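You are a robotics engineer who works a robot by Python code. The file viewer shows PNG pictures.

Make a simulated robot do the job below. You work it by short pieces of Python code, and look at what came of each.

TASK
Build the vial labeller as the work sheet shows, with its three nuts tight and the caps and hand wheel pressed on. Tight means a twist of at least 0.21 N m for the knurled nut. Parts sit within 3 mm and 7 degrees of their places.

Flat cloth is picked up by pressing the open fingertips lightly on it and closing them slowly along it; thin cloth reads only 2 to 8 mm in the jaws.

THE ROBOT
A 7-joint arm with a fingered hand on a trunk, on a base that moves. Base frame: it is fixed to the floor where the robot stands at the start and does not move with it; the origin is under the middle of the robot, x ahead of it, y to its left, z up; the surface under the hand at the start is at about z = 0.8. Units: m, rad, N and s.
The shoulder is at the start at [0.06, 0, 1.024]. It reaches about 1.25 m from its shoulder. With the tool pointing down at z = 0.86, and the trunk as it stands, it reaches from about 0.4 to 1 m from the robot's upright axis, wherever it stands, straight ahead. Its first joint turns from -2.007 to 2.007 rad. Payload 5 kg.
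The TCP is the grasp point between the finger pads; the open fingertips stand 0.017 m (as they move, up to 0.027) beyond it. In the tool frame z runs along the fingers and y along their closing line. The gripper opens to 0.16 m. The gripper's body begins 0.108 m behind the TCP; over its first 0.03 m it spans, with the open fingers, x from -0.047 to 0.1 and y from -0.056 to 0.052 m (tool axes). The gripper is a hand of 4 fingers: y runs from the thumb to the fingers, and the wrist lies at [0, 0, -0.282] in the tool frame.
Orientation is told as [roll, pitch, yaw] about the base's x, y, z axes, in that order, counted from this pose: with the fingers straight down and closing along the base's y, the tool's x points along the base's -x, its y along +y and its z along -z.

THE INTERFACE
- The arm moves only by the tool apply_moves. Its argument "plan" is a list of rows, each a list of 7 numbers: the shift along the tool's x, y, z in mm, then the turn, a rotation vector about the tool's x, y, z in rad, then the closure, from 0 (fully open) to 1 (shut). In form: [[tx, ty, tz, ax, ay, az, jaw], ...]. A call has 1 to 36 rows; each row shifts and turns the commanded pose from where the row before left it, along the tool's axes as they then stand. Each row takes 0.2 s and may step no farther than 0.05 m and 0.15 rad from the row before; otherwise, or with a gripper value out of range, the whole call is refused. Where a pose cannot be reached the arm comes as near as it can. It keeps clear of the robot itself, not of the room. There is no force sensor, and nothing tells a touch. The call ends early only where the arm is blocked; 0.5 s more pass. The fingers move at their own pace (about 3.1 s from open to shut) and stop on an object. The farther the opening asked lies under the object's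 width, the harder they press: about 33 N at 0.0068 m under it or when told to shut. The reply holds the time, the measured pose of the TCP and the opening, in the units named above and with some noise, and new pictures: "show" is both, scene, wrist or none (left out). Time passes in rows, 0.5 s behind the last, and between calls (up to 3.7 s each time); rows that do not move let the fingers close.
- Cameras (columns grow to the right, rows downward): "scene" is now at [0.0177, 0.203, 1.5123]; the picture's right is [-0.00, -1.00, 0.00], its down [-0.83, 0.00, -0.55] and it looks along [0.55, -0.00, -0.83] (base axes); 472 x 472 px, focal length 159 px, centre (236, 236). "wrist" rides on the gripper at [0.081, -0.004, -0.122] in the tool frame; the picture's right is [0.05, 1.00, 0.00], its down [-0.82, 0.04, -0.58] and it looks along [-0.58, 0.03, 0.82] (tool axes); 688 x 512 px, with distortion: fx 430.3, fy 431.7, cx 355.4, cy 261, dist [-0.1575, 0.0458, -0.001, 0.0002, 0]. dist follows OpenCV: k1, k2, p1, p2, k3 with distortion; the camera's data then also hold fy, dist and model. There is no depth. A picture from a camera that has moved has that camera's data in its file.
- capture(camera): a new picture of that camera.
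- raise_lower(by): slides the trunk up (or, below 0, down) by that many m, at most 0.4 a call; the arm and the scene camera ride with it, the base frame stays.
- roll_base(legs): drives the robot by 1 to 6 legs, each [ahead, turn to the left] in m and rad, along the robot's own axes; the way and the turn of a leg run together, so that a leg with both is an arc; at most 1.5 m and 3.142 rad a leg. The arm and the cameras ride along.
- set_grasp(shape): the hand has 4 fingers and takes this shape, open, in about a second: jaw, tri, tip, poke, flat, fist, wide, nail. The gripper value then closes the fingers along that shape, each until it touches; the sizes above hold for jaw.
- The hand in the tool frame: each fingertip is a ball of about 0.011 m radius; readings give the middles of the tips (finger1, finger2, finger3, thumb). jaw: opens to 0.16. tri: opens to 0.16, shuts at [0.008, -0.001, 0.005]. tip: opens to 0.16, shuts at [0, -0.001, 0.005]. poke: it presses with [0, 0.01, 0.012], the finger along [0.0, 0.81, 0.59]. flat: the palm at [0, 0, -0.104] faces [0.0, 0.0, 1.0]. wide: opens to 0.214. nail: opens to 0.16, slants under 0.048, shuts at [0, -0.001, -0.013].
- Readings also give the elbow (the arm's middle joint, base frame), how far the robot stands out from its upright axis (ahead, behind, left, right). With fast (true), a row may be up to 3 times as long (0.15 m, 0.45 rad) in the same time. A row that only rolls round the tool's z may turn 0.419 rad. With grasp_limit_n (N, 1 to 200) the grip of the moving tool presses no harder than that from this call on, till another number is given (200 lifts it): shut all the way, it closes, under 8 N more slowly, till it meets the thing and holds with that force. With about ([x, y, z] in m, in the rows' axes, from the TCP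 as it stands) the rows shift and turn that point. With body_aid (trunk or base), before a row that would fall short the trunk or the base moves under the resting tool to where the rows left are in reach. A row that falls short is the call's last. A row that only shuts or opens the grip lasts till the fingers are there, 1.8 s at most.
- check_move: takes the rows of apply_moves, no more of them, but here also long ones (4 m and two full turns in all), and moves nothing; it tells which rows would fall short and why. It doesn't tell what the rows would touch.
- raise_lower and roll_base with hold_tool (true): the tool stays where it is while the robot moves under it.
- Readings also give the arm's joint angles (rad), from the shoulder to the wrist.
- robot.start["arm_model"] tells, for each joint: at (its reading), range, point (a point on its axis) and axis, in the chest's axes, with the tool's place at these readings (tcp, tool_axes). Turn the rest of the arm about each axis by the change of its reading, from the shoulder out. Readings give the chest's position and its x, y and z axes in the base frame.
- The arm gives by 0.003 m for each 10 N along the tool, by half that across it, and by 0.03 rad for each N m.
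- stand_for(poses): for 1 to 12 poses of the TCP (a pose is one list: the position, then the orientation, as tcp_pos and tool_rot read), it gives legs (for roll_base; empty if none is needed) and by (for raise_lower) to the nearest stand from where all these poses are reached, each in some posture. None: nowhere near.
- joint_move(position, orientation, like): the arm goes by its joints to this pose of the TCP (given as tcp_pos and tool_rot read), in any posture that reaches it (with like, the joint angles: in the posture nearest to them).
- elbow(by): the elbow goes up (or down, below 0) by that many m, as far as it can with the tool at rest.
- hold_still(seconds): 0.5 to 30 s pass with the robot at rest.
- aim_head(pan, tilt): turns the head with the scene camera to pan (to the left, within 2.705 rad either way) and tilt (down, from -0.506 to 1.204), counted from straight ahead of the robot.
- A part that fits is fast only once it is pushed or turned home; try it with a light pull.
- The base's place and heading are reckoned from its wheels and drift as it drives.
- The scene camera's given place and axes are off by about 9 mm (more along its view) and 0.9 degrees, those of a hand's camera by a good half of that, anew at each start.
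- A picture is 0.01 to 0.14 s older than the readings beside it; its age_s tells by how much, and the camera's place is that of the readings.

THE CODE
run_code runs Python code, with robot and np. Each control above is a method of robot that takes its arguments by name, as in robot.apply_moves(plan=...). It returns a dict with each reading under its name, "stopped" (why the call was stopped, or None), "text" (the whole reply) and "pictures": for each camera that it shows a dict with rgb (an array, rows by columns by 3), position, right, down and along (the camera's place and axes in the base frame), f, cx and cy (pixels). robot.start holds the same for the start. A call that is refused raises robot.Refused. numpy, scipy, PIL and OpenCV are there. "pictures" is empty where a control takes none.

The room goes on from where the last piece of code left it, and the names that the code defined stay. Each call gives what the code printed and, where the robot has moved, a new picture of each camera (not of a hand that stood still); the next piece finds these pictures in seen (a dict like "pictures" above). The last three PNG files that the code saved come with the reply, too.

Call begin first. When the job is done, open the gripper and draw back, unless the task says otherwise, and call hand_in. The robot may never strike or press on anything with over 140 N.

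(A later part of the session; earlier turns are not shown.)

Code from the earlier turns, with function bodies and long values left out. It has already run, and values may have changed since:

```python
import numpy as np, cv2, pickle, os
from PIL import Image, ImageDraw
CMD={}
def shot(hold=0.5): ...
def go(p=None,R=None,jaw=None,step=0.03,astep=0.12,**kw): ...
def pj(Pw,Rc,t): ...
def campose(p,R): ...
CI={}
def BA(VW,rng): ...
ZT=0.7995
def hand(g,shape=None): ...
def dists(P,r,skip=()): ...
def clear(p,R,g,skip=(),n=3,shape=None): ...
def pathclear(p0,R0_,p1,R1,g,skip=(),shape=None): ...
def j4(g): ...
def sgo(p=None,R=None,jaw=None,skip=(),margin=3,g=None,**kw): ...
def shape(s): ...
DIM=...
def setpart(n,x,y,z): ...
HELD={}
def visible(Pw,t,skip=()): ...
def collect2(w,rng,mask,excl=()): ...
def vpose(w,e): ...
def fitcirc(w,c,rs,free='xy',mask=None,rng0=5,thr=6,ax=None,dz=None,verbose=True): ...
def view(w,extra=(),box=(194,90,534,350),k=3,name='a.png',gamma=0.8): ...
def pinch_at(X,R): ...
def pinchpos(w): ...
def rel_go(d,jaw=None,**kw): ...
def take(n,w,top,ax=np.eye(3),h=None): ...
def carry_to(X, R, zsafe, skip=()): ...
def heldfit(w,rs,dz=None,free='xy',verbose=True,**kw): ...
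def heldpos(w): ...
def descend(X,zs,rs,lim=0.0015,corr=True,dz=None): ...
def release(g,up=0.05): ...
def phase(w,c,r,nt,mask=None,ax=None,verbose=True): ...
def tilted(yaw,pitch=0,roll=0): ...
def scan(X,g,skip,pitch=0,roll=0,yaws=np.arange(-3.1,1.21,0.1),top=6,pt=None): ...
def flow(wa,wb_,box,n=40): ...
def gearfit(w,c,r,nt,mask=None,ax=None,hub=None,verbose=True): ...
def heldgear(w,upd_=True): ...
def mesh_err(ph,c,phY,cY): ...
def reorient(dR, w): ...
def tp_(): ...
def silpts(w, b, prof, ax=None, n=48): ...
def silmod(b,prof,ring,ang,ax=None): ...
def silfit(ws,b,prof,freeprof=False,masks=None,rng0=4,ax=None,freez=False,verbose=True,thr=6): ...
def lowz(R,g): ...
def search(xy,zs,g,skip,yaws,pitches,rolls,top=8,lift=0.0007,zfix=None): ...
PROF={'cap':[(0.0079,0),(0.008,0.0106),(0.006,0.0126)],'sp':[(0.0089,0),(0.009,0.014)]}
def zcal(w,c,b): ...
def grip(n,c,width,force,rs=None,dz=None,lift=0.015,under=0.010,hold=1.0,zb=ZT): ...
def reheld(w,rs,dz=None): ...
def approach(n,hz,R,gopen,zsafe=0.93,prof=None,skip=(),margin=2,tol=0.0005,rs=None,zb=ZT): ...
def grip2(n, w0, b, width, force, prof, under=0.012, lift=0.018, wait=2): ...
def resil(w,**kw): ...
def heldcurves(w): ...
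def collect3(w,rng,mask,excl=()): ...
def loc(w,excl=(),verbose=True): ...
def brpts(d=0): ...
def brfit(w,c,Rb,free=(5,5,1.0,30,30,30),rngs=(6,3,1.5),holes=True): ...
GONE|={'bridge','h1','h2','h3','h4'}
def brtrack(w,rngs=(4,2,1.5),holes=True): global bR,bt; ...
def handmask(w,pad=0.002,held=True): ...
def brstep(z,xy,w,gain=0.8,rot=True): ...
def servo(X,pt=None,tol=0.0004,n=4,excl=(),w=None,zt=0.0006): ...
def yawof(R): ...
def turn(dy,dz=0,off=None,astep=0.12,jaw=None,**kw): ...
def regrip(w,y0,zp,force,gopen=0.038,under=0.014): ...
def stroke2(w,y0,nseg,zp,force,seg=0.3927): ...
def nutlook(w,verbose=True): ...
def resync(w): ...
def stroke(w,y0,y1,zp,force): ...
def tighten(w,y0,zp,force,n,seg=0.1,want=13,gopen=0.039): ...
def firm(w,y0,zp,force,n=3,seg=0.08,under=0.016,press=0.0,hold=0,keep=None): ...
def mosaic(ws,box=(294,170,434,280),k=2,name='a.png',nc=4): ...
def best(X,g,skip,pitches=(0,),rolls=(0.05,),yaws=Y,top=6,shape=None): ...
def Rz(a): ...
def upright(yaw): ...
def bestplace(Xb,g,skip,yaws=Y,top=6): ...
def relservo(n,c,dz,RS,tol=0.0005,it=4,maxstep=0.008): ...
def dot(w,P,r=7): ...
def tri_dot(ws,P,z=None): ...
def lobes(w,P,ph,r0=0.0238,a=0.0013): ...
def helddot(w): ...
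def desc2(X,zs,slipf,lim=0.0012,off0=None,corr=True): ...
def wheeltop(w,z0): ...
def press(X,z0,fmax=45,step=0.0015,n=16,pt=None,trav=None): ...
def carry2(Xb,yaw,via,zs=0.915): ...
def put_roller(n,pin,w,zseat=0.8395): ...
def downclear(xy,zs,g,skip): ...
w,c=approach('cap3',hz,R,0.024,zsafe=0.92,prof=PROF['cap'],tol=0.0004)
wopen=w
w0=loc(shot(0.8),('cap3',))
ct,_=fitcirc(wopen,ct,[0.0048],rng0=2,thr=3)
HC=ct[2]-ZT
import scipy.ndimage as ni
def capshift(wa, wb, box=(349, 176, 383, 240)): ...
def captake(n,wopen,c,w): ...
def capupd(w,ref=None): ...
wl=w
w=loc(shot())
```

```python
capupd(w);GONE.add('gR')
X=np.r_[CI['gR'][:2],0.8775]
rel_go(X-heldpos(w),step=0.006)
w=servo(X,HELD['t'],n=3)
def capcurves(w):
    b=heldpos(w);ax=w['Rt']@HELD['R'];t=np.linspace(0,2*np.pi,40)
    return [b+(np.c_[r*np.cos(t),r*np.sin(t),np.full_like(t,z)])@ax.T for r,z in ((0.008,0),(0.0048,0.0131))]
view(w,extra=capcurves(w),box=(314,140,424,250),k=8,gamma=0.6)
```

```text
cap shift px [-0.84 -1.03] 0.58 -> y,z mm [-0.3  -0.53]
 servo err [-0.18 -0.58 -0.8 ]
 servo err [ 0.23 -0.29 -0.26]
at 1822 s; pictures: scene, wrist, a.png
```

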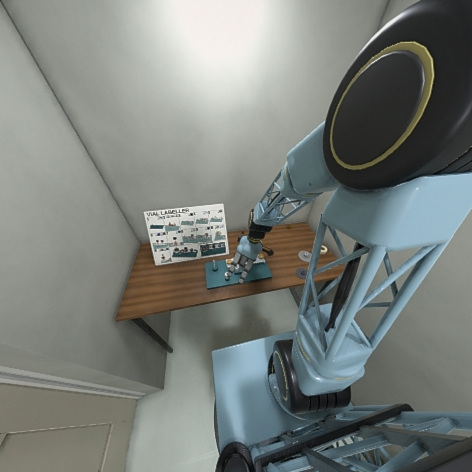

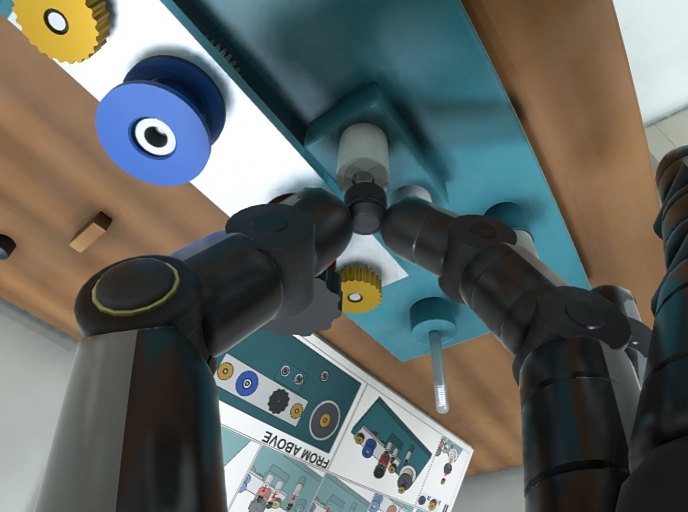

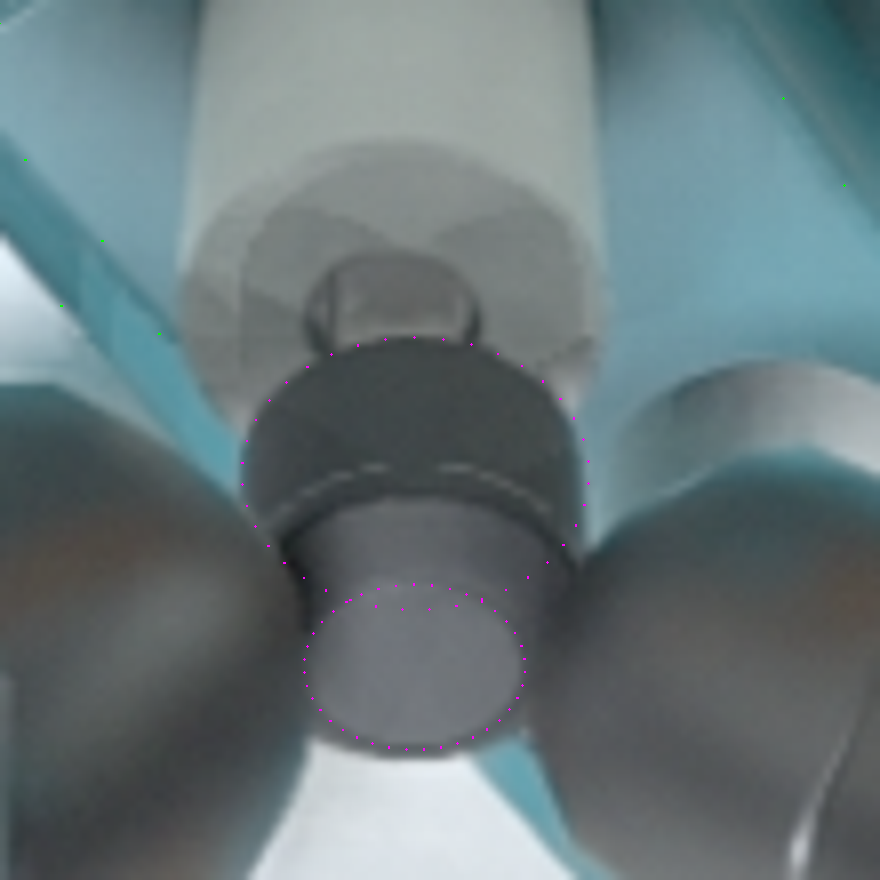

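```python
wl=w
def capslip(w): return capshift(wl,w,(HELD['box'][0],HELD['box'][1]+12,HELD['box'][2],HELD['box'][3]-3))[0]*0.4
w=desc2(X,[0.875,0.873,0.871,0.869,0.8675,0.8662,0.865],capslip,lim=0.0011)
view(w,extra=capcurves(w),box=(314,140,424,250),k=8,gamma=0.6)
```

```text
z 875.0 bottom [ -0.28  -0.44 874.91] lag -0.09 slip [-0.08  0.02] gap 0.0094
 z 873.0 bottom [ -0.09   0.75 872.73] lag -0.36 slip [ 0.04 -0.02] gap 0.0094
 z 871.0 bottom [  0.     0.54 871.11] lag -0.25 slip [-0.03 -0.01] gap 0.0094
 z 869.0 bottom [ -0.08  -0.18 869.28] lag 0.04 slip [1.83 2.14] gap 0.0083
RESISTANCE
at 1827 s; pictures: scene, wrist, a.png
```

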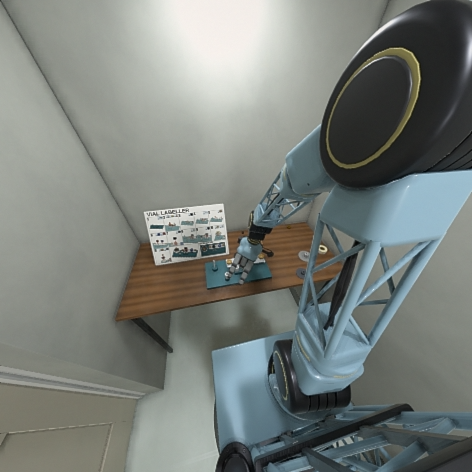

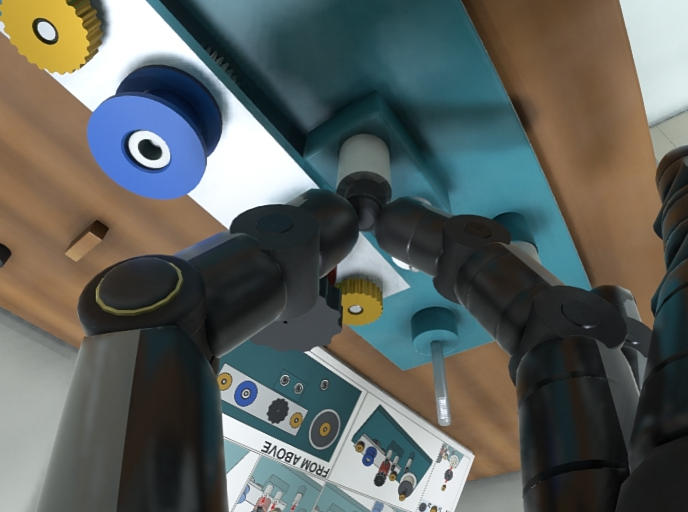

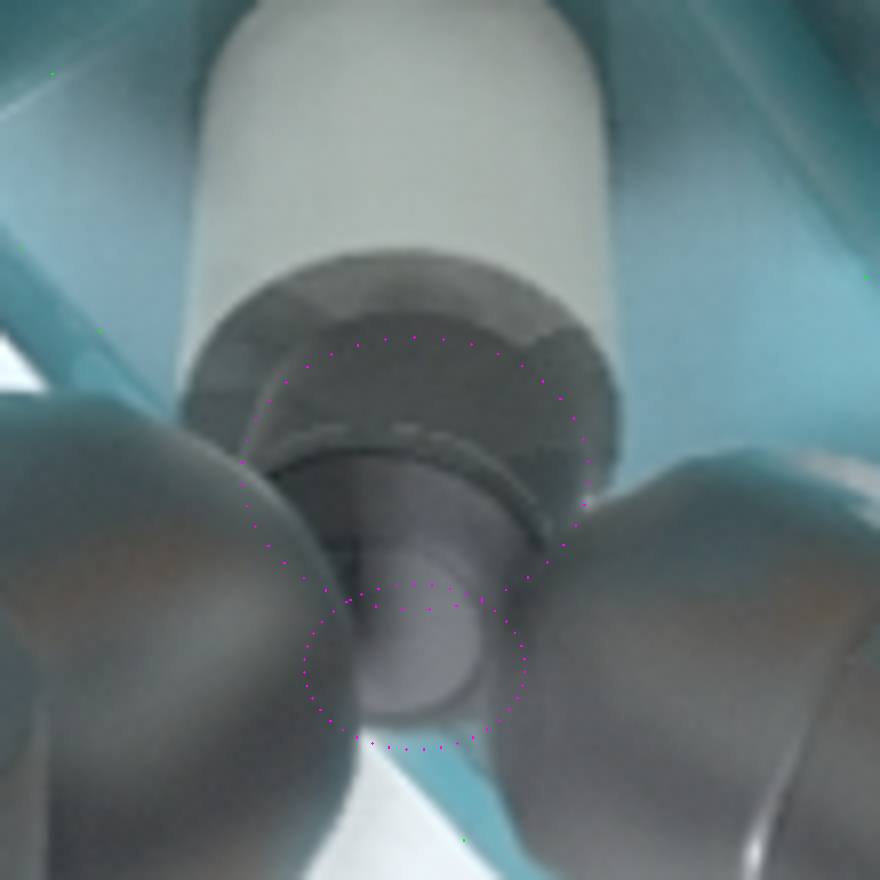

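```python
w=release(0.024,0.012)
w=loc(shot());resync(w)
def capsit(w,pin,z0=0.866):
    b=np.r_[CI[pin][:2],z0];t=np.linspace(0,2*np.pi,40)
    return [b+np.c_[r*np.cos(t),r*np.sin(t),np.full_like(t,z)] for r,z in ((0.008,0),(0.0048,0.0131))]
view(w,extra=capsit(w,'gR'),box=(314,130,424,240),k=8,gamma=0.6)
```

```text
tips [[30.0, 124.0, -15.0], [0.0, 23.0, 6.0], [-30.0, 121.0, -11.0], [0.0, -24.0, 4.0]] 0.0246
loc P [341.   36.3 901.1] off [ 0.72  0.19 -0.16] E [ 0.5  0.1 -0.5 -0.6  0.1  0.3] sd [0.13 0.17 0.17] n 116 med 0.27 gap 0.0246
at 1831 s; pictures: scene, wrist, a.png
```

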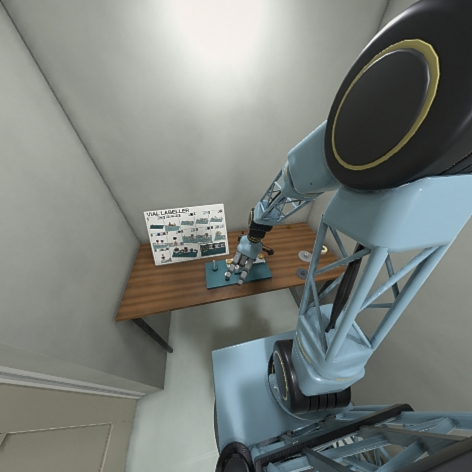

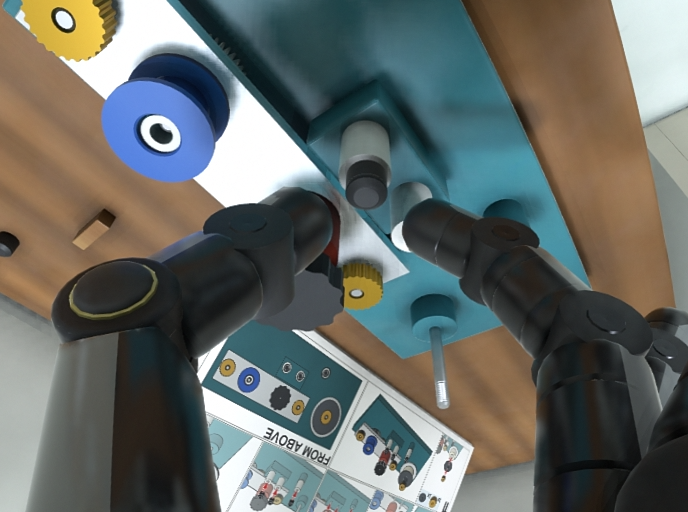

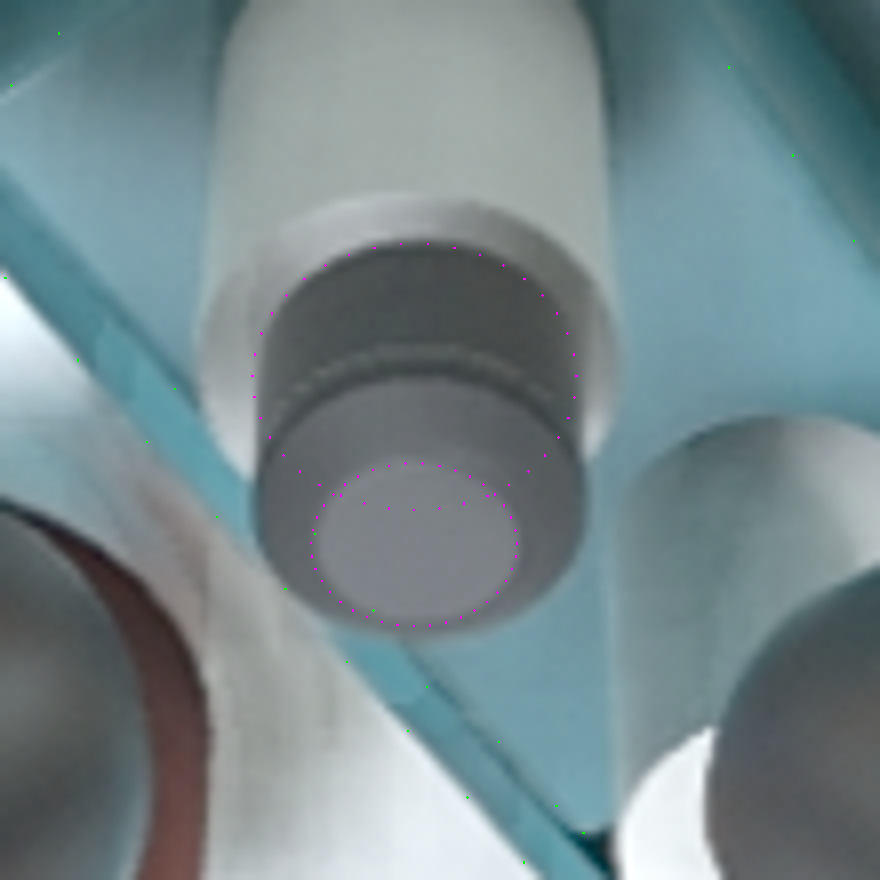

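```python
DIM['cap3']=DIM['cap2']=DIM['cap1']=[(8,0,13)]
setpart('cap3',*CI['gR'][:2],0.866)
PT=np.array([0,-0.0017,0.0047])
def presscap(n,pin,yaw,fmax=35):
    R=tilted(yaw,0,0.1);X=np.r_[CI[pin][:2],0.0]
    sgo(np.r_[X[:2],0.903]-R@PT,R,skip=(n,),astep=0.06)
    print(clear(np.r_[X[:2],0.885]-R@PT,R,0.0,(n,pin),3))
    go(jaw=1.0,grasp_limit_n=25);w=loc(shot(1.0));resync(w)
    rel_go(np.r_[X[:2],0.893]-w['P']-w['Rt']@PT,step=0.005)
    w=press(X,0.893,fmax=fmax,pt=PT,n=14);wp=w
    rel_go([0,0,w['lagz']/1000+0.012],step=0.005);go(jaw=j4(0.024));w=loc(shot(1.0));resync(w)
    mosaic(wp['ws'],box=(304,130,424,250),k=3,name='b.png');view(w,extra=capsit(w,pin),box=(304,130,424,250),k=7,gamma=0.6);return w
w=presscap('cap3','gR',0.9)
```

```text
[(4.1, 'wr3', 'tnail'), (12.1, 'wheel', 'thumb'), (16.7, 'wr2', 'fnail')]
loc P [342.2  37.5 908.1] off [ 0.76 -0.44  0.27] E [ 1.1  0.4  0.1 -0.1 -0.4  0.3] sd [0.14 0.18 0.17] n 112 med 0.37 gap 0.0
 servo err [ 0.48 -1.47  0.27]
 servo err [ 0.11 -0.02  0.18]
 pinch [0.28, -0.1, 891.79] lag 0.47 F~2 tips [[0.2, 6.1, 5.8], [0.0, -10.5, 2.9]]
 pinch [0.23, 0.3, 890.15] lag 0.33 F~1 tips [[0.0, 7.3, 5.0], [0.0, -11.2, 4.0]]
 pinch [-0.54, -0.31, 890.07] lag 1.75 F~6 tips [[0.5, 6.4, 6.8], [0.0, -11.2, 4.0]]
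 pinch [-0.28, -0.49, 889.75] lag 2.93 F~10 tips [[0.5, 6.4, 6.8], [0.0, -11.2, 4.0]]
 pinch [0.18, 0.47, 888.53] lag 3.21 F~11 tips [[0.5, 6.4, 6.8], [0.0, -10.8, 2.8]]
 pinch [0.25, 0.41, 888.32] lag 4.50 F~15 tips [[0.5, 6.4, 6.8], [0.0, -10.8, 2.8]]
 pinch [0.39, -0.05, 888.16] lag 5.83 F~19 tips [[0.5, 6.4, 6.8], [0.0, -10.8, 2.8]]
 pinch [-0.63, -0.97, 888.45] lag 7.63 F~25 tips [[-0.1, 8.0, 6.6], [0.0, -10.8, 2.8]]
 pinch [-0.35, -1.27, 888.02] lag 8.69 F~29 tips [[-0.1, 8.0, 6.6], [-0.2, -10.5, 3.0]]
 pinch [0.59, -0.98, 887.55] lag 9.72 F~32 tips [[-0.1, 8.0, 6.6], [-0.2, -9.9, 3.0]]
 pinch [1.19, -0.56, 886.53] lag 10.20 F~34 tips [[-0.5, 7.5, 5.4], [0.0, -10.1, 1.6]]
 pinch [0.95, -0.58, 886.32] lag 11.49 F~38 tips [[-0.5, 7.5, 5.4], [0.0, -10.1, 1.6]]
loc P [339.7  38.1 903.4] off [-1.98  1.42 -0.09] E [-0.  -0.4  0.4 -0.3 -0.4  0.8] sd [0.13 0.15 0.15] n 120 med 0.29 gap 0.0238
at 1854 s; pictures: scene, wrist, b.png, a.png
```

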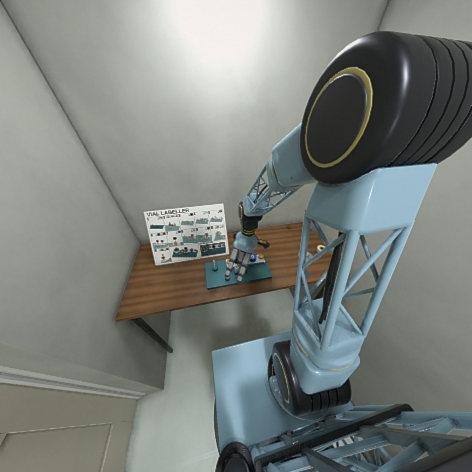

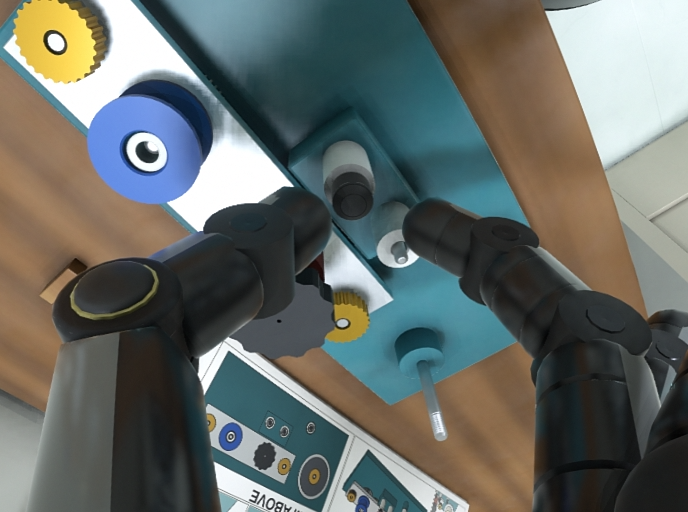

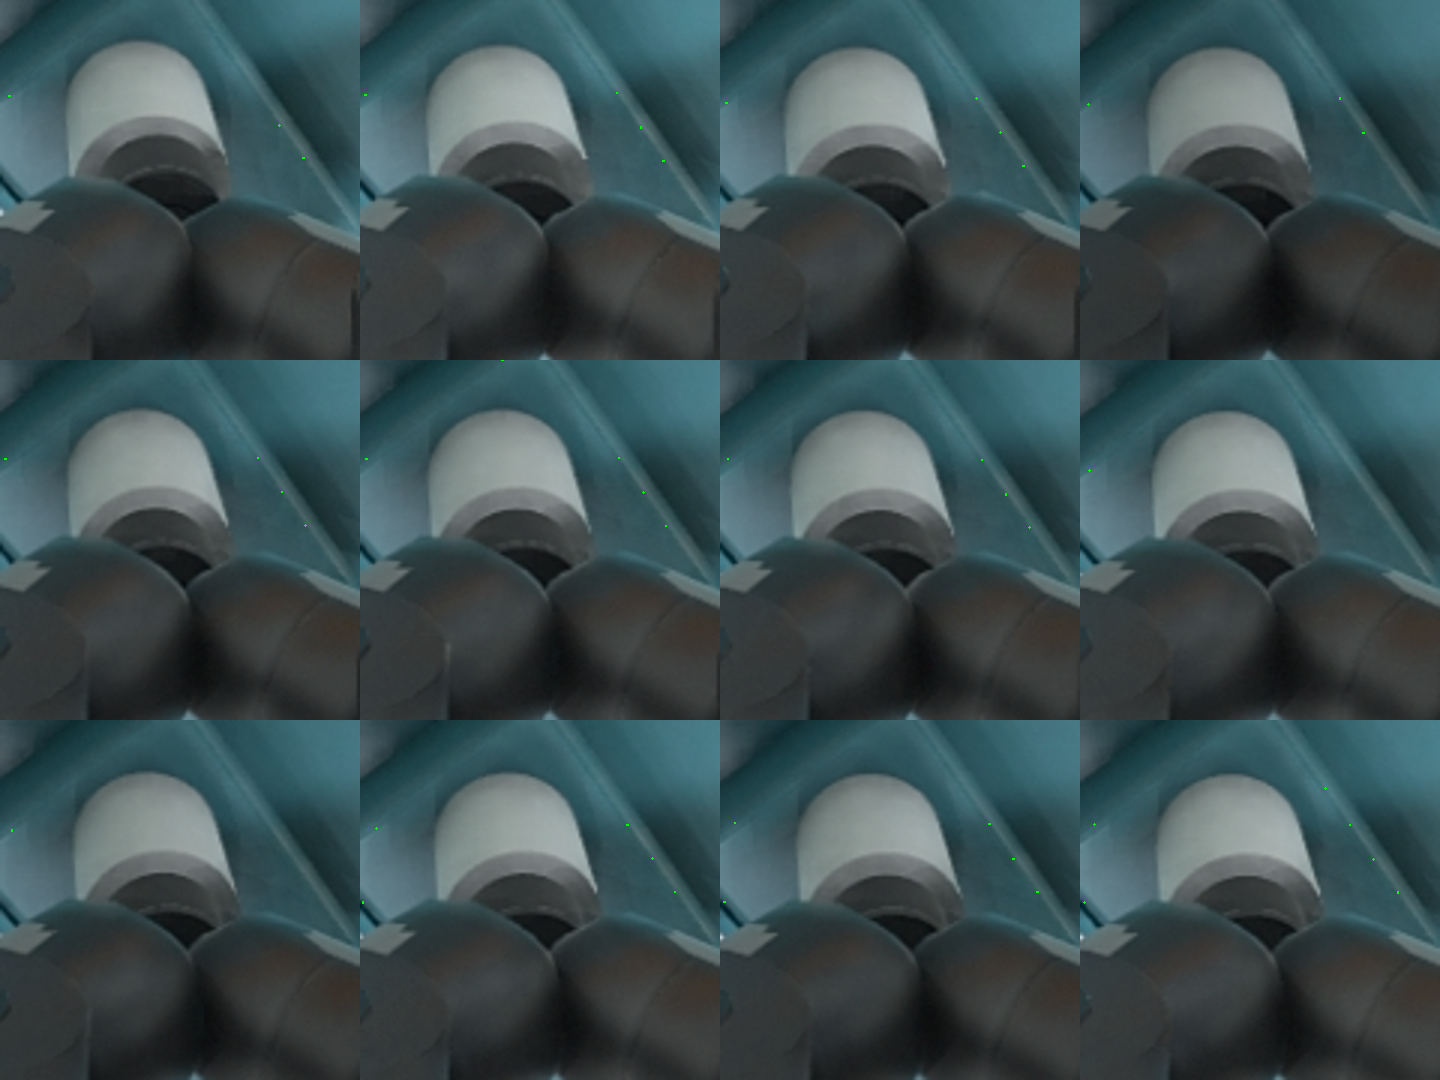

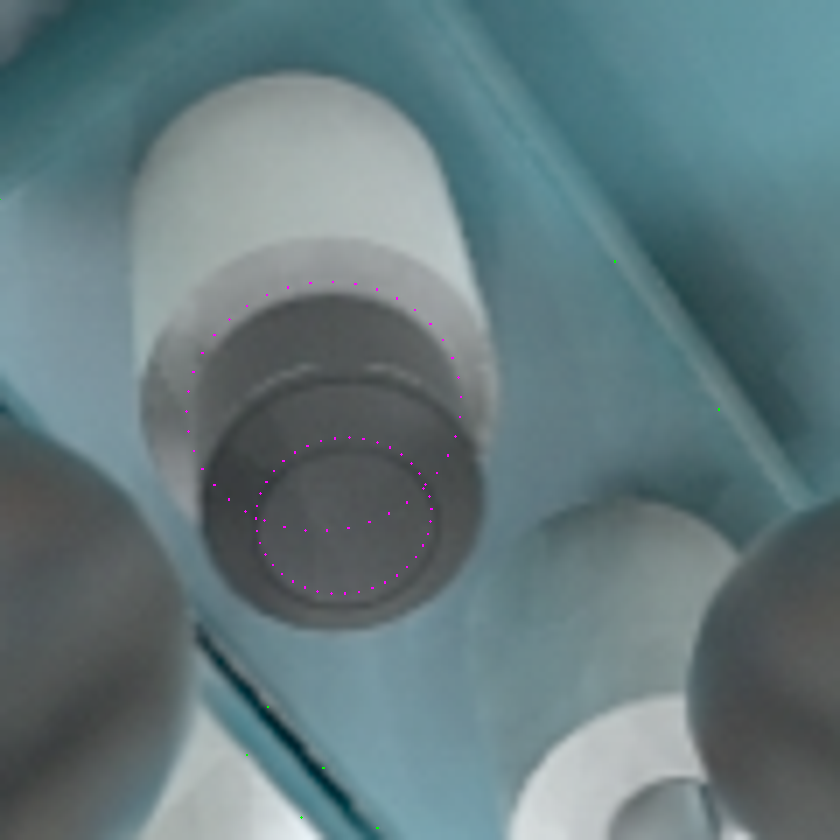

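```python
def pullcap(n,pin,yaw,force=5):
    R=tilted(yaw,0,0.05);X=np.r_[CI[pin][:2],0.8758]
    go(pinch_at([X[0],X[1],0.897],R),R,astep=0.06);w=loc(shot(),verbose=False)
    print(clear(pinch_at(X,R),R,0.024,(n,pin),3))
    rel_go(X-pinchpos(w),step=0.006);w=servo(X,n=2,tol=0.0006);wa=w
    go(jaw=j4(0.002),grasp_limit_n=force);w=loc(shot(0.8),verbose=False);off0=w['off'][2];ws=[wa,w];print('gap',w['gap'],'pinch',(pinchpos(w)*1000).round(2))
    for i in range(3):
        rel_go([0,0,0.001]);w=loc(shot(),verbose=False);ws.append(w);print('pinch',(pinchpos(w)*1000).round(2),'lag',round((w['off'][2]-off0)*1000,2),w['gap'])
    ims=[np.array(view(x,extra=capsit(x,pin,0.8665),name=None,box=(324,160,414,270),k=3,gamma=0.6)) for x in ws]
    Image.fromarray(np.hstack(ims)).save('a.png');return w
w=pullcap('cap3','gR',0.9)
```

```text
[(4.4, 'wr3', 'thumb'), (10.1, 'wheel', 'thumb2'), (10.9, 'wr2', 'finger')]
 servo err [-0.22 -0.46  0.07]
gap 0.0123 pinch [342.63  37.6  875.41]
pinch [343.38  37.4  876.45] lag 0.04 0.0124
pinch [343.43  37.43 876.45] lag -0.96 0.0122
pinch [342.72  37.   877.96] lag -0.45 0.0121
at 1862 s; pictures: scene, wrist, a.png
```

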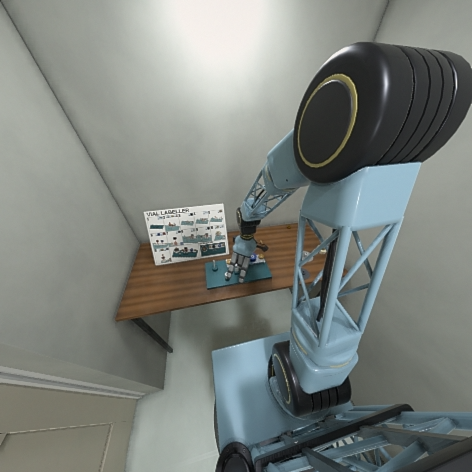

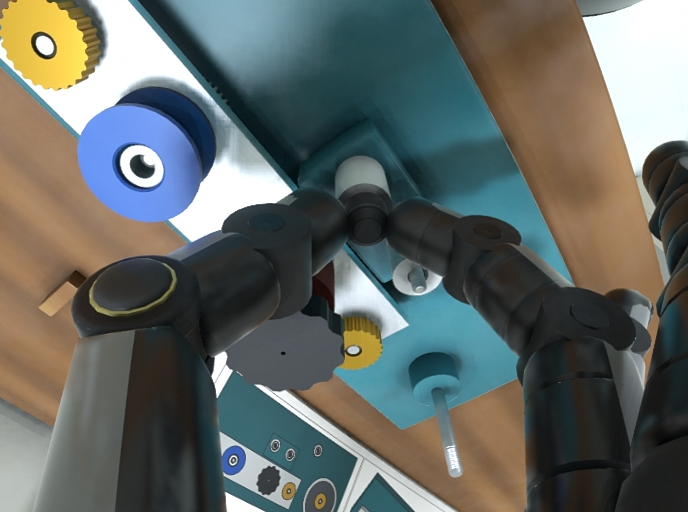

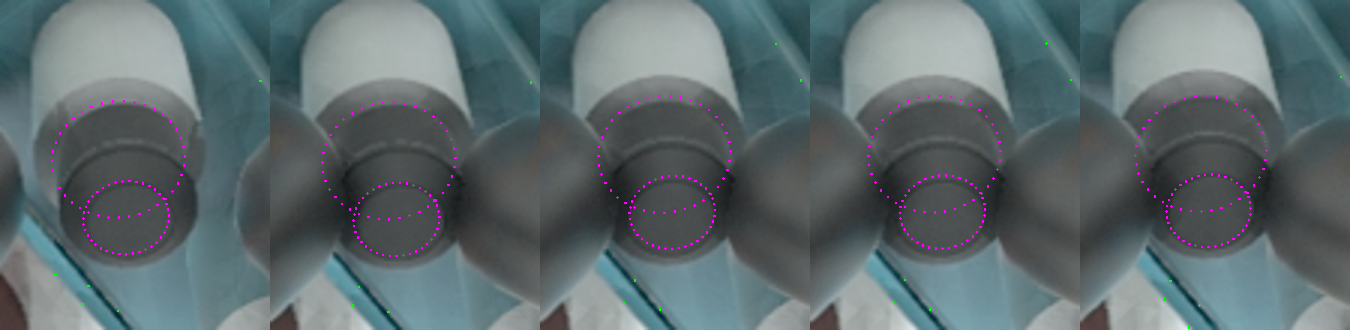

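```python
wa=w;rel_go([0,0,0.003],step=0.001);w=loc(shot(),verbose=False);print(pinchpos(w),w['gap']);wb=w
go(jaw=j4(0.024));w=loc(shot(1.0),verbose=False)
Image.fromarray(np.hstack([np.array(view(x,extra=capsit(x,'gR',0.8665),name=None,box=(324,150,414,260),k=4,gamma=0.6)) for x in (wa,wb,w)])).save('b.png')
rel_go([0,0,0.07],step=0.01);w=loc(shot());resync(w)
sgo([0.44,-0.04,0.96],tilted(-0.4,0,0),astep=0.12)
sgo([0.48,-0.06,0.95],tilted(-1.7,0.1,0),astep=0.12)
R=tilted(-2.9,0.2,0)
sgo(pinch_at([0.53,-0.06,0.92],R),R,astep=0.12)
hz=ZT+lowz(R,0.024)+0.0001;print(hz)
w,c=approach('cap1',hz,R,0.024,zsafe=0.90,prof=PROF['cap'],tol=0.0004)
print(c);view(w,box=(304,150,424,260),k=8,gamma=0.6)
```

```text
[0.343  0.0365 0.8825] 0.0116
loc P [343.4  36.9 956.8] off [ 1.09 -0.67  0.16] E [ 0.9 -0.3  0.5 -0.2 -0.9  0.8] sd [0.15 0.18 0.19] n 162 med 0.4 gap 0.0265
0.8145375361773323
loc P [615.2 -34.6 839.3] off [0.25 1.28 2.32] E [ 0.3  0.3 -0.2  0.  -0.   0.1] sd [0.12 0.15 0.48] n 24 med 0.27 gap 0.0265
sil [615.28 -35.1  799.5 ] d [-0.52 -0.03  0.  ]  n 46 med 0.27
sil [615.78 -35.04 799.5 ] d [0.5  0.06 0.  ]  n 46 med 0.14
 err [ 0.53  0.64 -0.85] off [0.2 0.7 1.2] sd [0.09 0.12 0.45]
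sil [615.65 -35.07 799.5 ] d [-0.13 -0.03  0.  ]  n 44 med 0.22
 err [ 0.13 -0.48 -1.09] off [0.1 1.3 2.2] sd [0.09 0.13 0.46]
 (no further down)
sil [615.83 -35.06 799.5 ] d [0.18 0.01 0.  ]  n 46 med 0.15
 err [ 0.41  0.5  -0.34] off [-0.1  0.7  1.5] sd [0.09 0.12 0.45]
 (no further down)
sil [615.85 -35.08 799.5 ] d [ 0.02 -0.01  0.  ]  n 46 med 0.13
 err [ 0.42  0.49 -0.33] off [-0.5  0.3  1.5] sd [0.09 0.12 0.45]
 (no further down)
[ 0.6158 -0.0351  0.7995]
at 1884 s; pictures: scene, wrist, b.png, a.png
```

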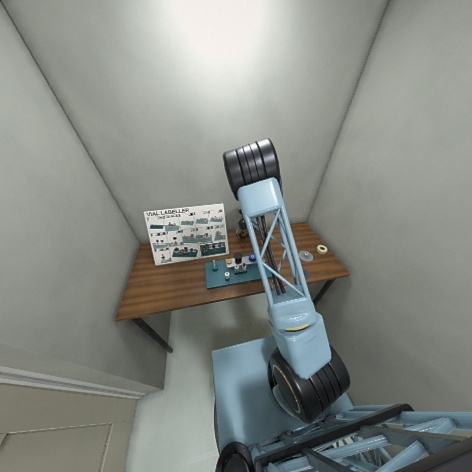

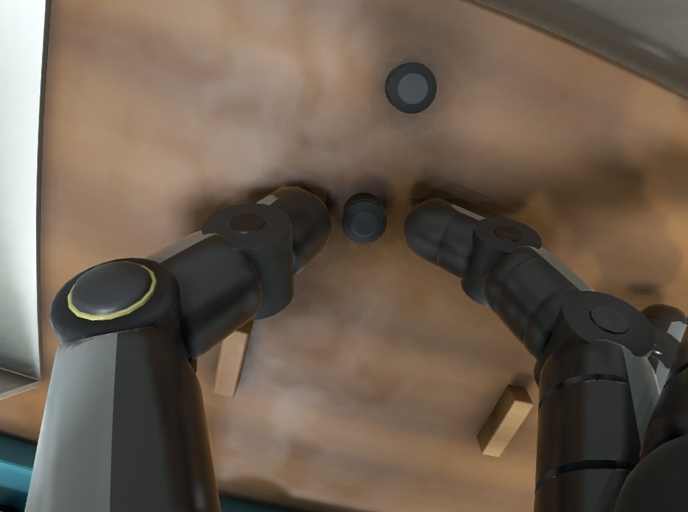

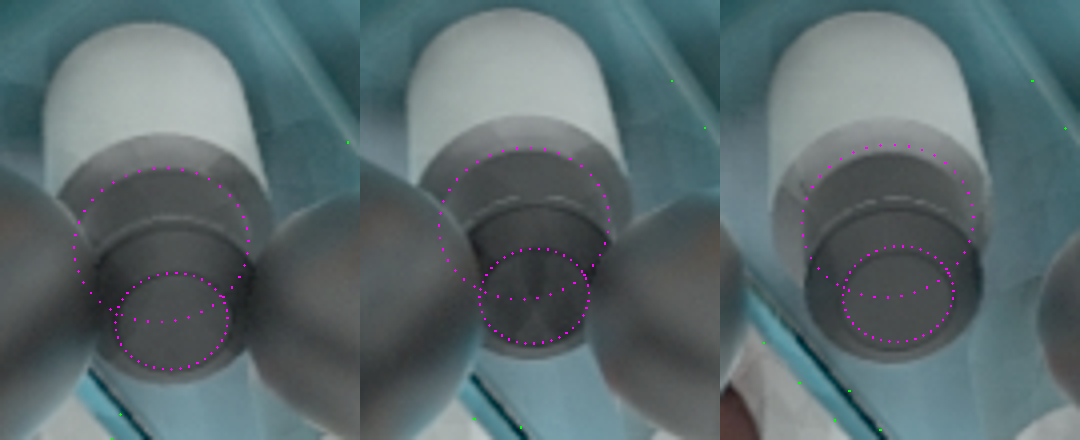

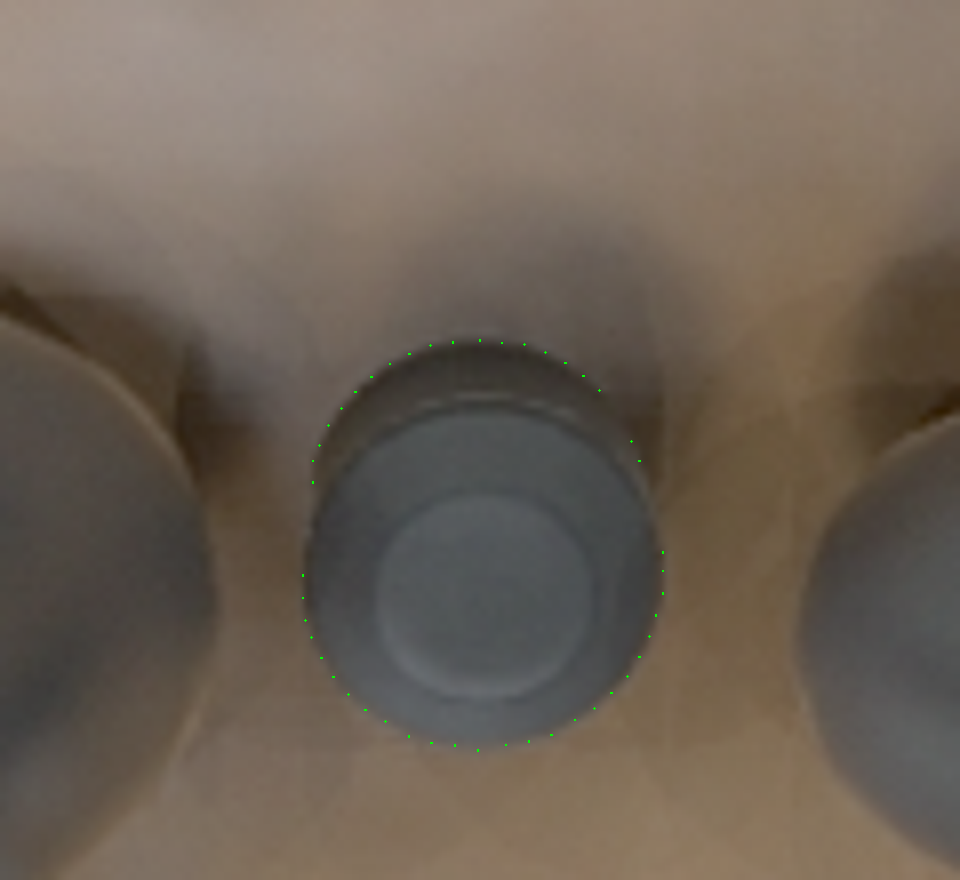

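```python
z0=w['P0'][2] if 'P0' in w else None
rel_go([0.0003,0.0003,-0.0009]);w2=loc(shot(),('cap1',));c2,_=silfit([w2],c,PROF['cap'])[:2];print('dz',(w2['P'][2]-w['P'][2])*1000,(w2['P0'][2]-z0)*1000,'err',((c2-pinchpos(w2))*1000).round(2))
def capgrab(n,wopen,c,lift=0.012):
    go(jaw=j4(0.002),grasp_limit_n=5);w0=loc(shot(0.5),(n,));print((w0['tips']*1000).round(1).tolist(),w0['gap'])
    rel_go([0,0,lift],step=0.004);w=loc(shot(),(n,));print((w['tips']*1000).round(1).tolist(),w['gap'])
    Image.fromarray(np.hstack([np.array(view(x,name=None,box=(314,160,414,260),k=5,gamma=0.55)) for x in (wopen,w0,w)])).save('a.png');return w0,w
wopen=w2;c=c2
w0,w=capgrab('cap1',wopen,c)
```

```text
loc P [615.6 -35.3 820.2] off [0.29 1.02 2.86] E [ 0.5  0.6 -0.2  0.   0.   0.1] sd [0.09 0.13 0.46] n 24 med 0.18 gap 0.0226
sil [615.66 -35.03 799.5 ] d [-0.19  0.05  0.  ]  n 46 med 0.18
dz 0.46049211338305973 0.5572277405179182 err [ -0.81  -0.52 -15.83]
loc P [615.6 -35.5 819.8] off [0.27 0.9  2.45] E [ 0.5  0.6 -0.2  0.   0.   0.1] sd [0.09 0.13 0.46] n 24 med 0.16 gap 0.0116
[[29.5, 109.7, -2.4], [0.6, 15.7, 5.5], [-30.0, 107.2, -1.7], [0.3, -17.5, 4.4]] 0.0116
loc P [615.7 -35.5 829.9] off [0.35 0.84 0.52] E [ 0.2  1.2 -0.2  0.1  0.   0.2] sd [0.1  0.13 0.47] n 24 med 0.22 gap 0.0116
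[[29.3, 99.8, 1.9], [0.6, 15.7, 5.5], [-30.3, 100.0, 1.7], [0.3, -17.5, 4.4]] 0.0116
at 1888 s; pictures: scene, wrist, a.png
```

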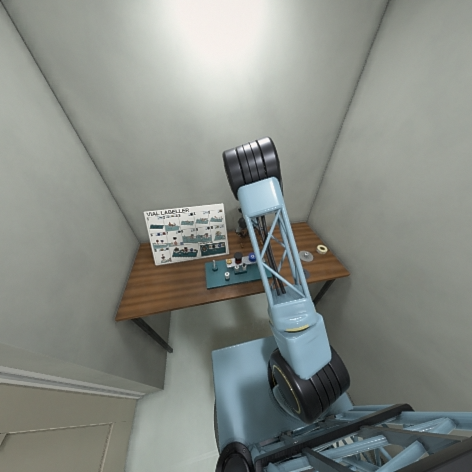

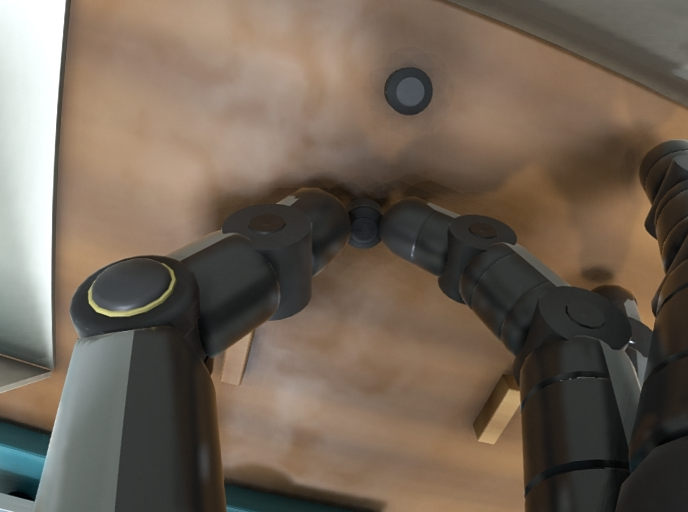

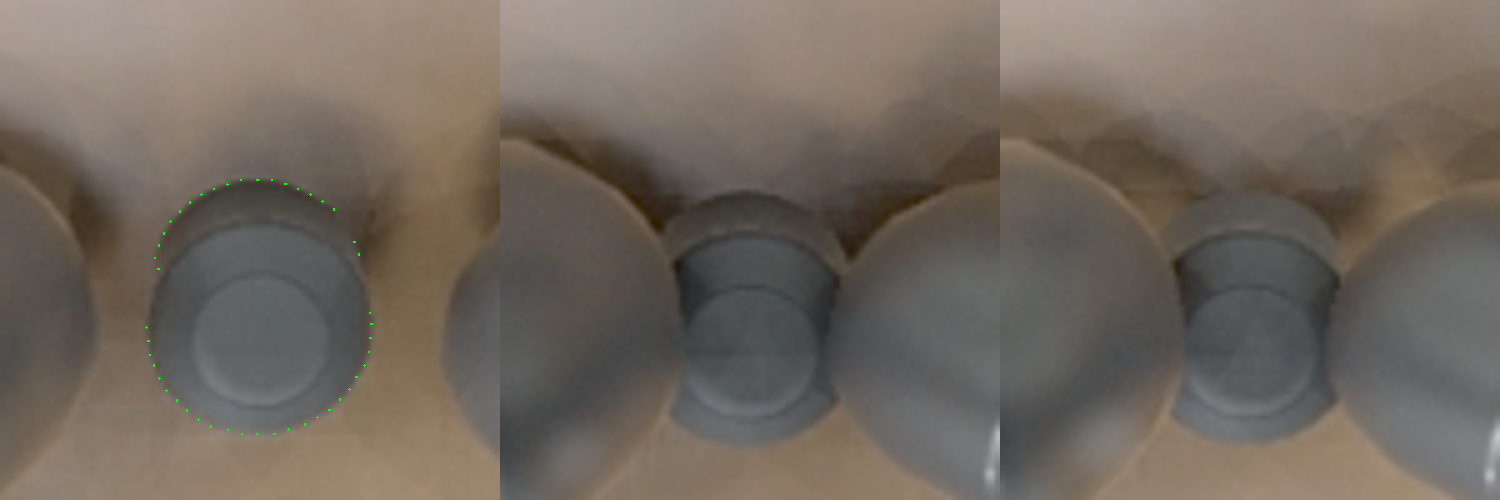

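```python
def captake2(n,wopen,c,w0,w):
    take(n,wopen,c,h=0);HELD['h']=0.013
    Rc,t=campose(wopen['P'],wopen['Rt']);t0=HELD['t'].copy();f=lambda d: pj(wopen['P']+wopen['Rt']@(t0+HELD['R'][:,2]*0.007+d),Rc,t)
    u0=f(np.zeros(3));box=(int(u0[0])-13,int(u0[1])-28,int(u0[0])+13,int(u0[1])+30);s,q=capshift(wopen,w0,box)
    ez=HELD['R'][:,2];ey=np.array([0,1.,0]);ey-=ez*(ey@ez);ex=np.cross(ey,ez);J=np.c_[f(ex*0.001)-u0,f(ey*0.001)-u0];d=np.linalg.solve(J,s)
    HELD['t']=t0+(ex*d[0]+ey*d[1])*0.001;HELD['box']=box;print('closing shift',s,q,d.round(2),'lift shift',capshift(w0,w,box))
captake2('cap1',wopen,c,w0,w);wl=w;resync(w)
view(w,extra=capcurves(w),box=(314,160,424,270),k=6,gamma=0.6,name='b.png')
bestplace([*CI['gM'][:2],0.866],0.022,('gM','wr2'),np.arange(-3.2,1.3,0.05),6)
bestplace([*CI['gL'][:2],0.866],0.022,('gL','wr1'),np.arange(-3.2,1.3,0.1),4)
print('cap2 lean 0.6 at gM / gL')
for n,r_ in (('gM','wr2'),('gL','wr1')): o=best([*CI[n][:2],0.881],0.022,(n,r_),pitches=(0.5,0.6),rolls=(0,),yaws=np.arange(-3.6,1.3,0.1),top=5)
```

```text
held bottom in tool [-4.09 -0.31 20.32]
closing shift [-1.63  2.25] 0.76 [ 0.89 -0.54] lift shift (array([-0.17, -0.15]), np.float64(0.57))
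   ([(11.1, 'cap3', 'thumb'), (12.4, 'wheel', 'finger2')], -0.9)
   ([(10.4, 'wheel', 'finger2'), (12.3, 'cap3', 'thumb')], -0.95)
   ([(9.5, 'sp', 'spareM'), (9.9, 'cap3', 'thumb')], -0.85)
   ([(8.3, 'wheel', 'finger2'), (13.4, 'cap3', 'thumb')], -1.0)
   ([(6.3, 'wheel', 'finger2'), (14.5, 'cap3', 'thumb')], -1.05)
   ([(4.3, 'wheel', 'finger2'), (15.6, 'cap3', 'thumb')], -1.1)
   ([(29.4, 'wr2', 'thumb'), (30.1, 'bossG', 'fnail')], -0.1)
   ([(28.2, 'wr2', 'tnail'), (30.1, 'bossG', 'fnail')], 1.2)
   ([(27.7, 'wr2', 'thumb'), (29.0, 'gM', 'thumb2')], 0.0)
   ([(26.7, 'wr2', 'tnail'), (30.1, 'bossG', 'fnail')], 1.1)
cap2 lean 0.6 at gM / gL
   ((5.9, 'wheel', 'finger2'), -0.9, 0.5, 0)
   ((5.0, 'cap3', 'thumb'), -0.8, 0.5, 0)
   ((4.0, 'wheel', 'finger2'), -0.9, 0.6, 0)
   ((3.9, 'cap3', 'thumb'), -0.8, 0.6, 0)
   ((1.8, 'cap3', 'thumb'), -0.7, 0.6, 0)
   ((29.8, 'bossG', 'fnail'), -3.6, 0.6, 0)
   ((29.4, 'bossG', 'fnail'), -3.6, 0.5, 0)
   ((27.5, 'cap3', 'spareD'), -3.5, 0.6, 0)
   ((27.2, 'wr2', 'tnail'), 1.2, 0.5, 0)
   ((26.8, 'wr2', 'tnail'), 1.2, 0.6, 0)
at 1888 s; pictures: b.png
```

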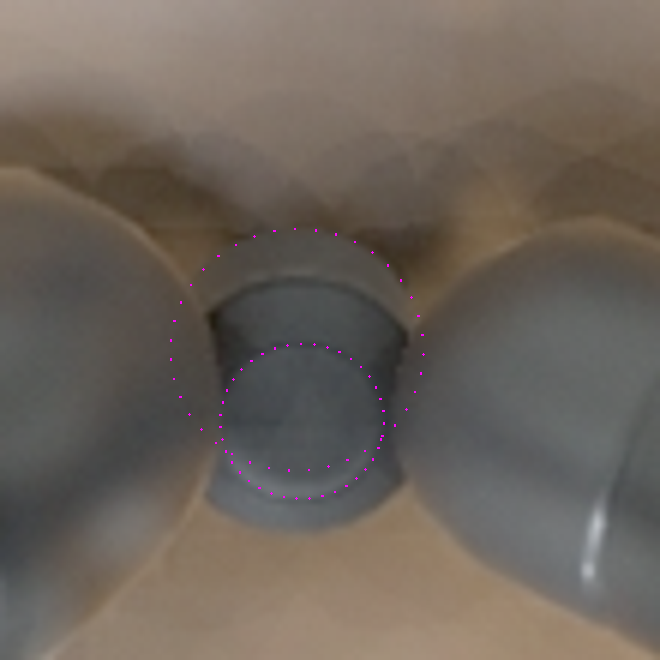

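```python
sgo(CMD['p']+[-0.02,-0.01,0.07],step=0.015,skip=('table',))
sgo(CMD['p']+[-0.10,-0.01,0.03],step=0.02)
carry2([*CI['gM'][:2],0.895],-0.9,[0.39,0.0],zs=0.92)
w=loc(shot());print(w['roff'],w['q']);print(capshift(wl,w,HELD['box']),w['gap'])
downclear(CI['gM'],(0.89,0.88,0.87,0.8655),0.022,('gM',))
GONE.add('gM');X=np.r_[CI['gM'][:2],0.8775]
rel_go(X-heldpos(w),step=0.006)
w=servo(X,HELD['t'],n=3)
view(w,extra=capcurves(w),box=(314,150,424,260),k=8,gamma=0.6)
```

```text
loc P [343.3  75.5 915.8] off [ 0.52 -0.71  0.09] E [ 0.5  0.6  0.1 -0.5 -0.2  1.1] sd [0.12 0.12 0.19] n 144 med 0.38 gap 0.0116
[ 0.0015 -0.0021 -0.003 ] [-0.178  0.215 -0.131  2.189  0.257  0.874 -0.792]
(array([-0.38, -0.03]), np.float64(0.44)) 0.0116
0.89 [(18.8, 'wheel', 'finger'), (19.8, 'sp', 'spareD'), (23.9, 'cap3', 'thumb')]
0.88 [(15.1, 'wheel', 'finger'), (15.4, 'sp', 'spareD'), (16.9, 'cap3', 'thumb')]
0.87 [(11.6, 'wr2', 'finger'), (12.2, 'cap3', 'thumb'), (13.0, 'wheel', 'finger')]
0.8655 [(7.9, 'wr2', 'finger'), (11.0, 'cap3', 'thumb'), (12.3, 'wheel', 'finger2')]
 servo err [-0.04 -0.14 -0.35]
at 1901 s; pictures: scene, wrist, a.png
```

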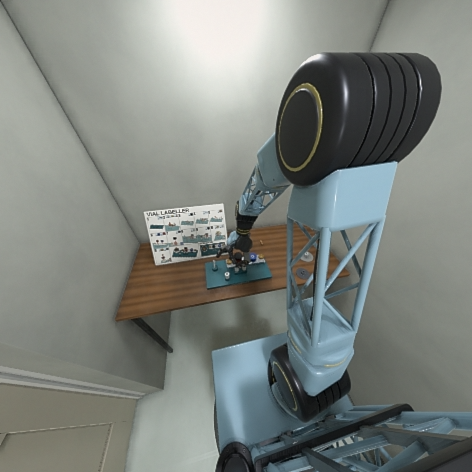

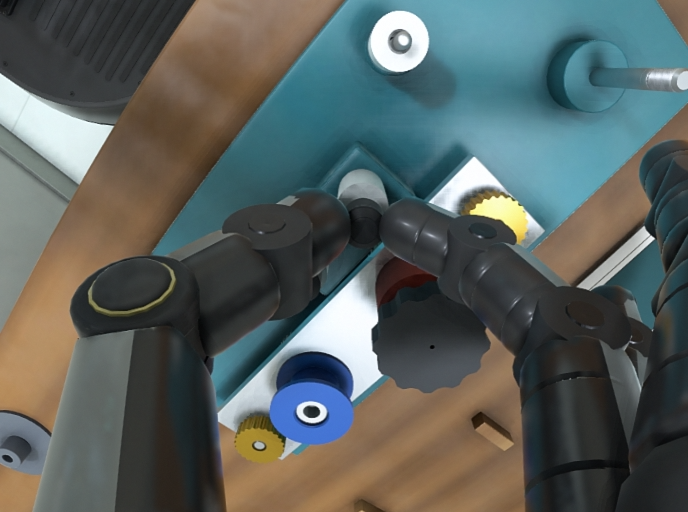

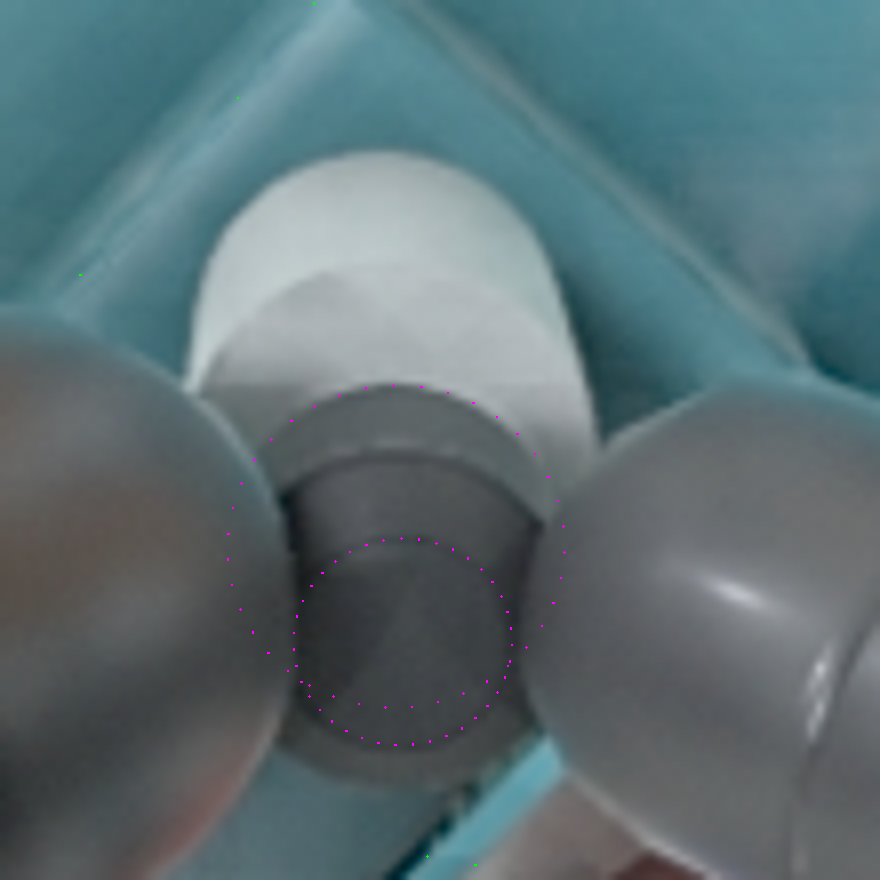

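```python
wl=w
def capslip(w): return capshift(wl,w,(HELD['box'][0],HELD['box'][1]+10,HELD['box'][2],HELD['box'][3]-3))[0]*0.4
w=desc2(X,[0.874,0.871,0.8685,0.867],capslip,lim=0.0012)
view(w,extra=capcurves(w),box=(314,150,424,260),k=8,gamma=0.6,name='b.png')
if heldpos(w)[2]<0.8705:
    w=release(0.024,0.012);w=loc(shot());resync(w);setpart('cap1',*CI['gM'][:2],0.866)
    view(w,extra=capsit(w,'gM',0.8664),box=(314,140,424,250),k=8,gamma=0.6)
```

```text
z 874.0 bottom [  0.41   0.43 873.65] lag -0.35 slip [0.07 0.04] gap 0.0116
 z 871.0 bottom [  0.26   0.46 870.97] lag -0.38 slip [0.09 0.02] gap 0.0116
 z 868.5 bottom [ -0.55   0.06 870.01] lag 1.13 slip [1.85 0.26] gap 0.0089
RESISTANCE
tips [[31.0, 125.0, -14.0], [0.0, 22.0, 6.0], [-31.0, 125.0, -16.0], [0.0, -24.0, 5.0]] 0.0246
loc P [342.2  75.5 901.4] off [ 0.32 -0.89  0.19] E [ 0.1  0.5  0.2 -0.4 -0.2  1.1] sd [0.11 0.12 0.23] n 120 med 0.54 gap 0.0246
at 1909 s; pictures: scene, wrist, b.png, a.png
```

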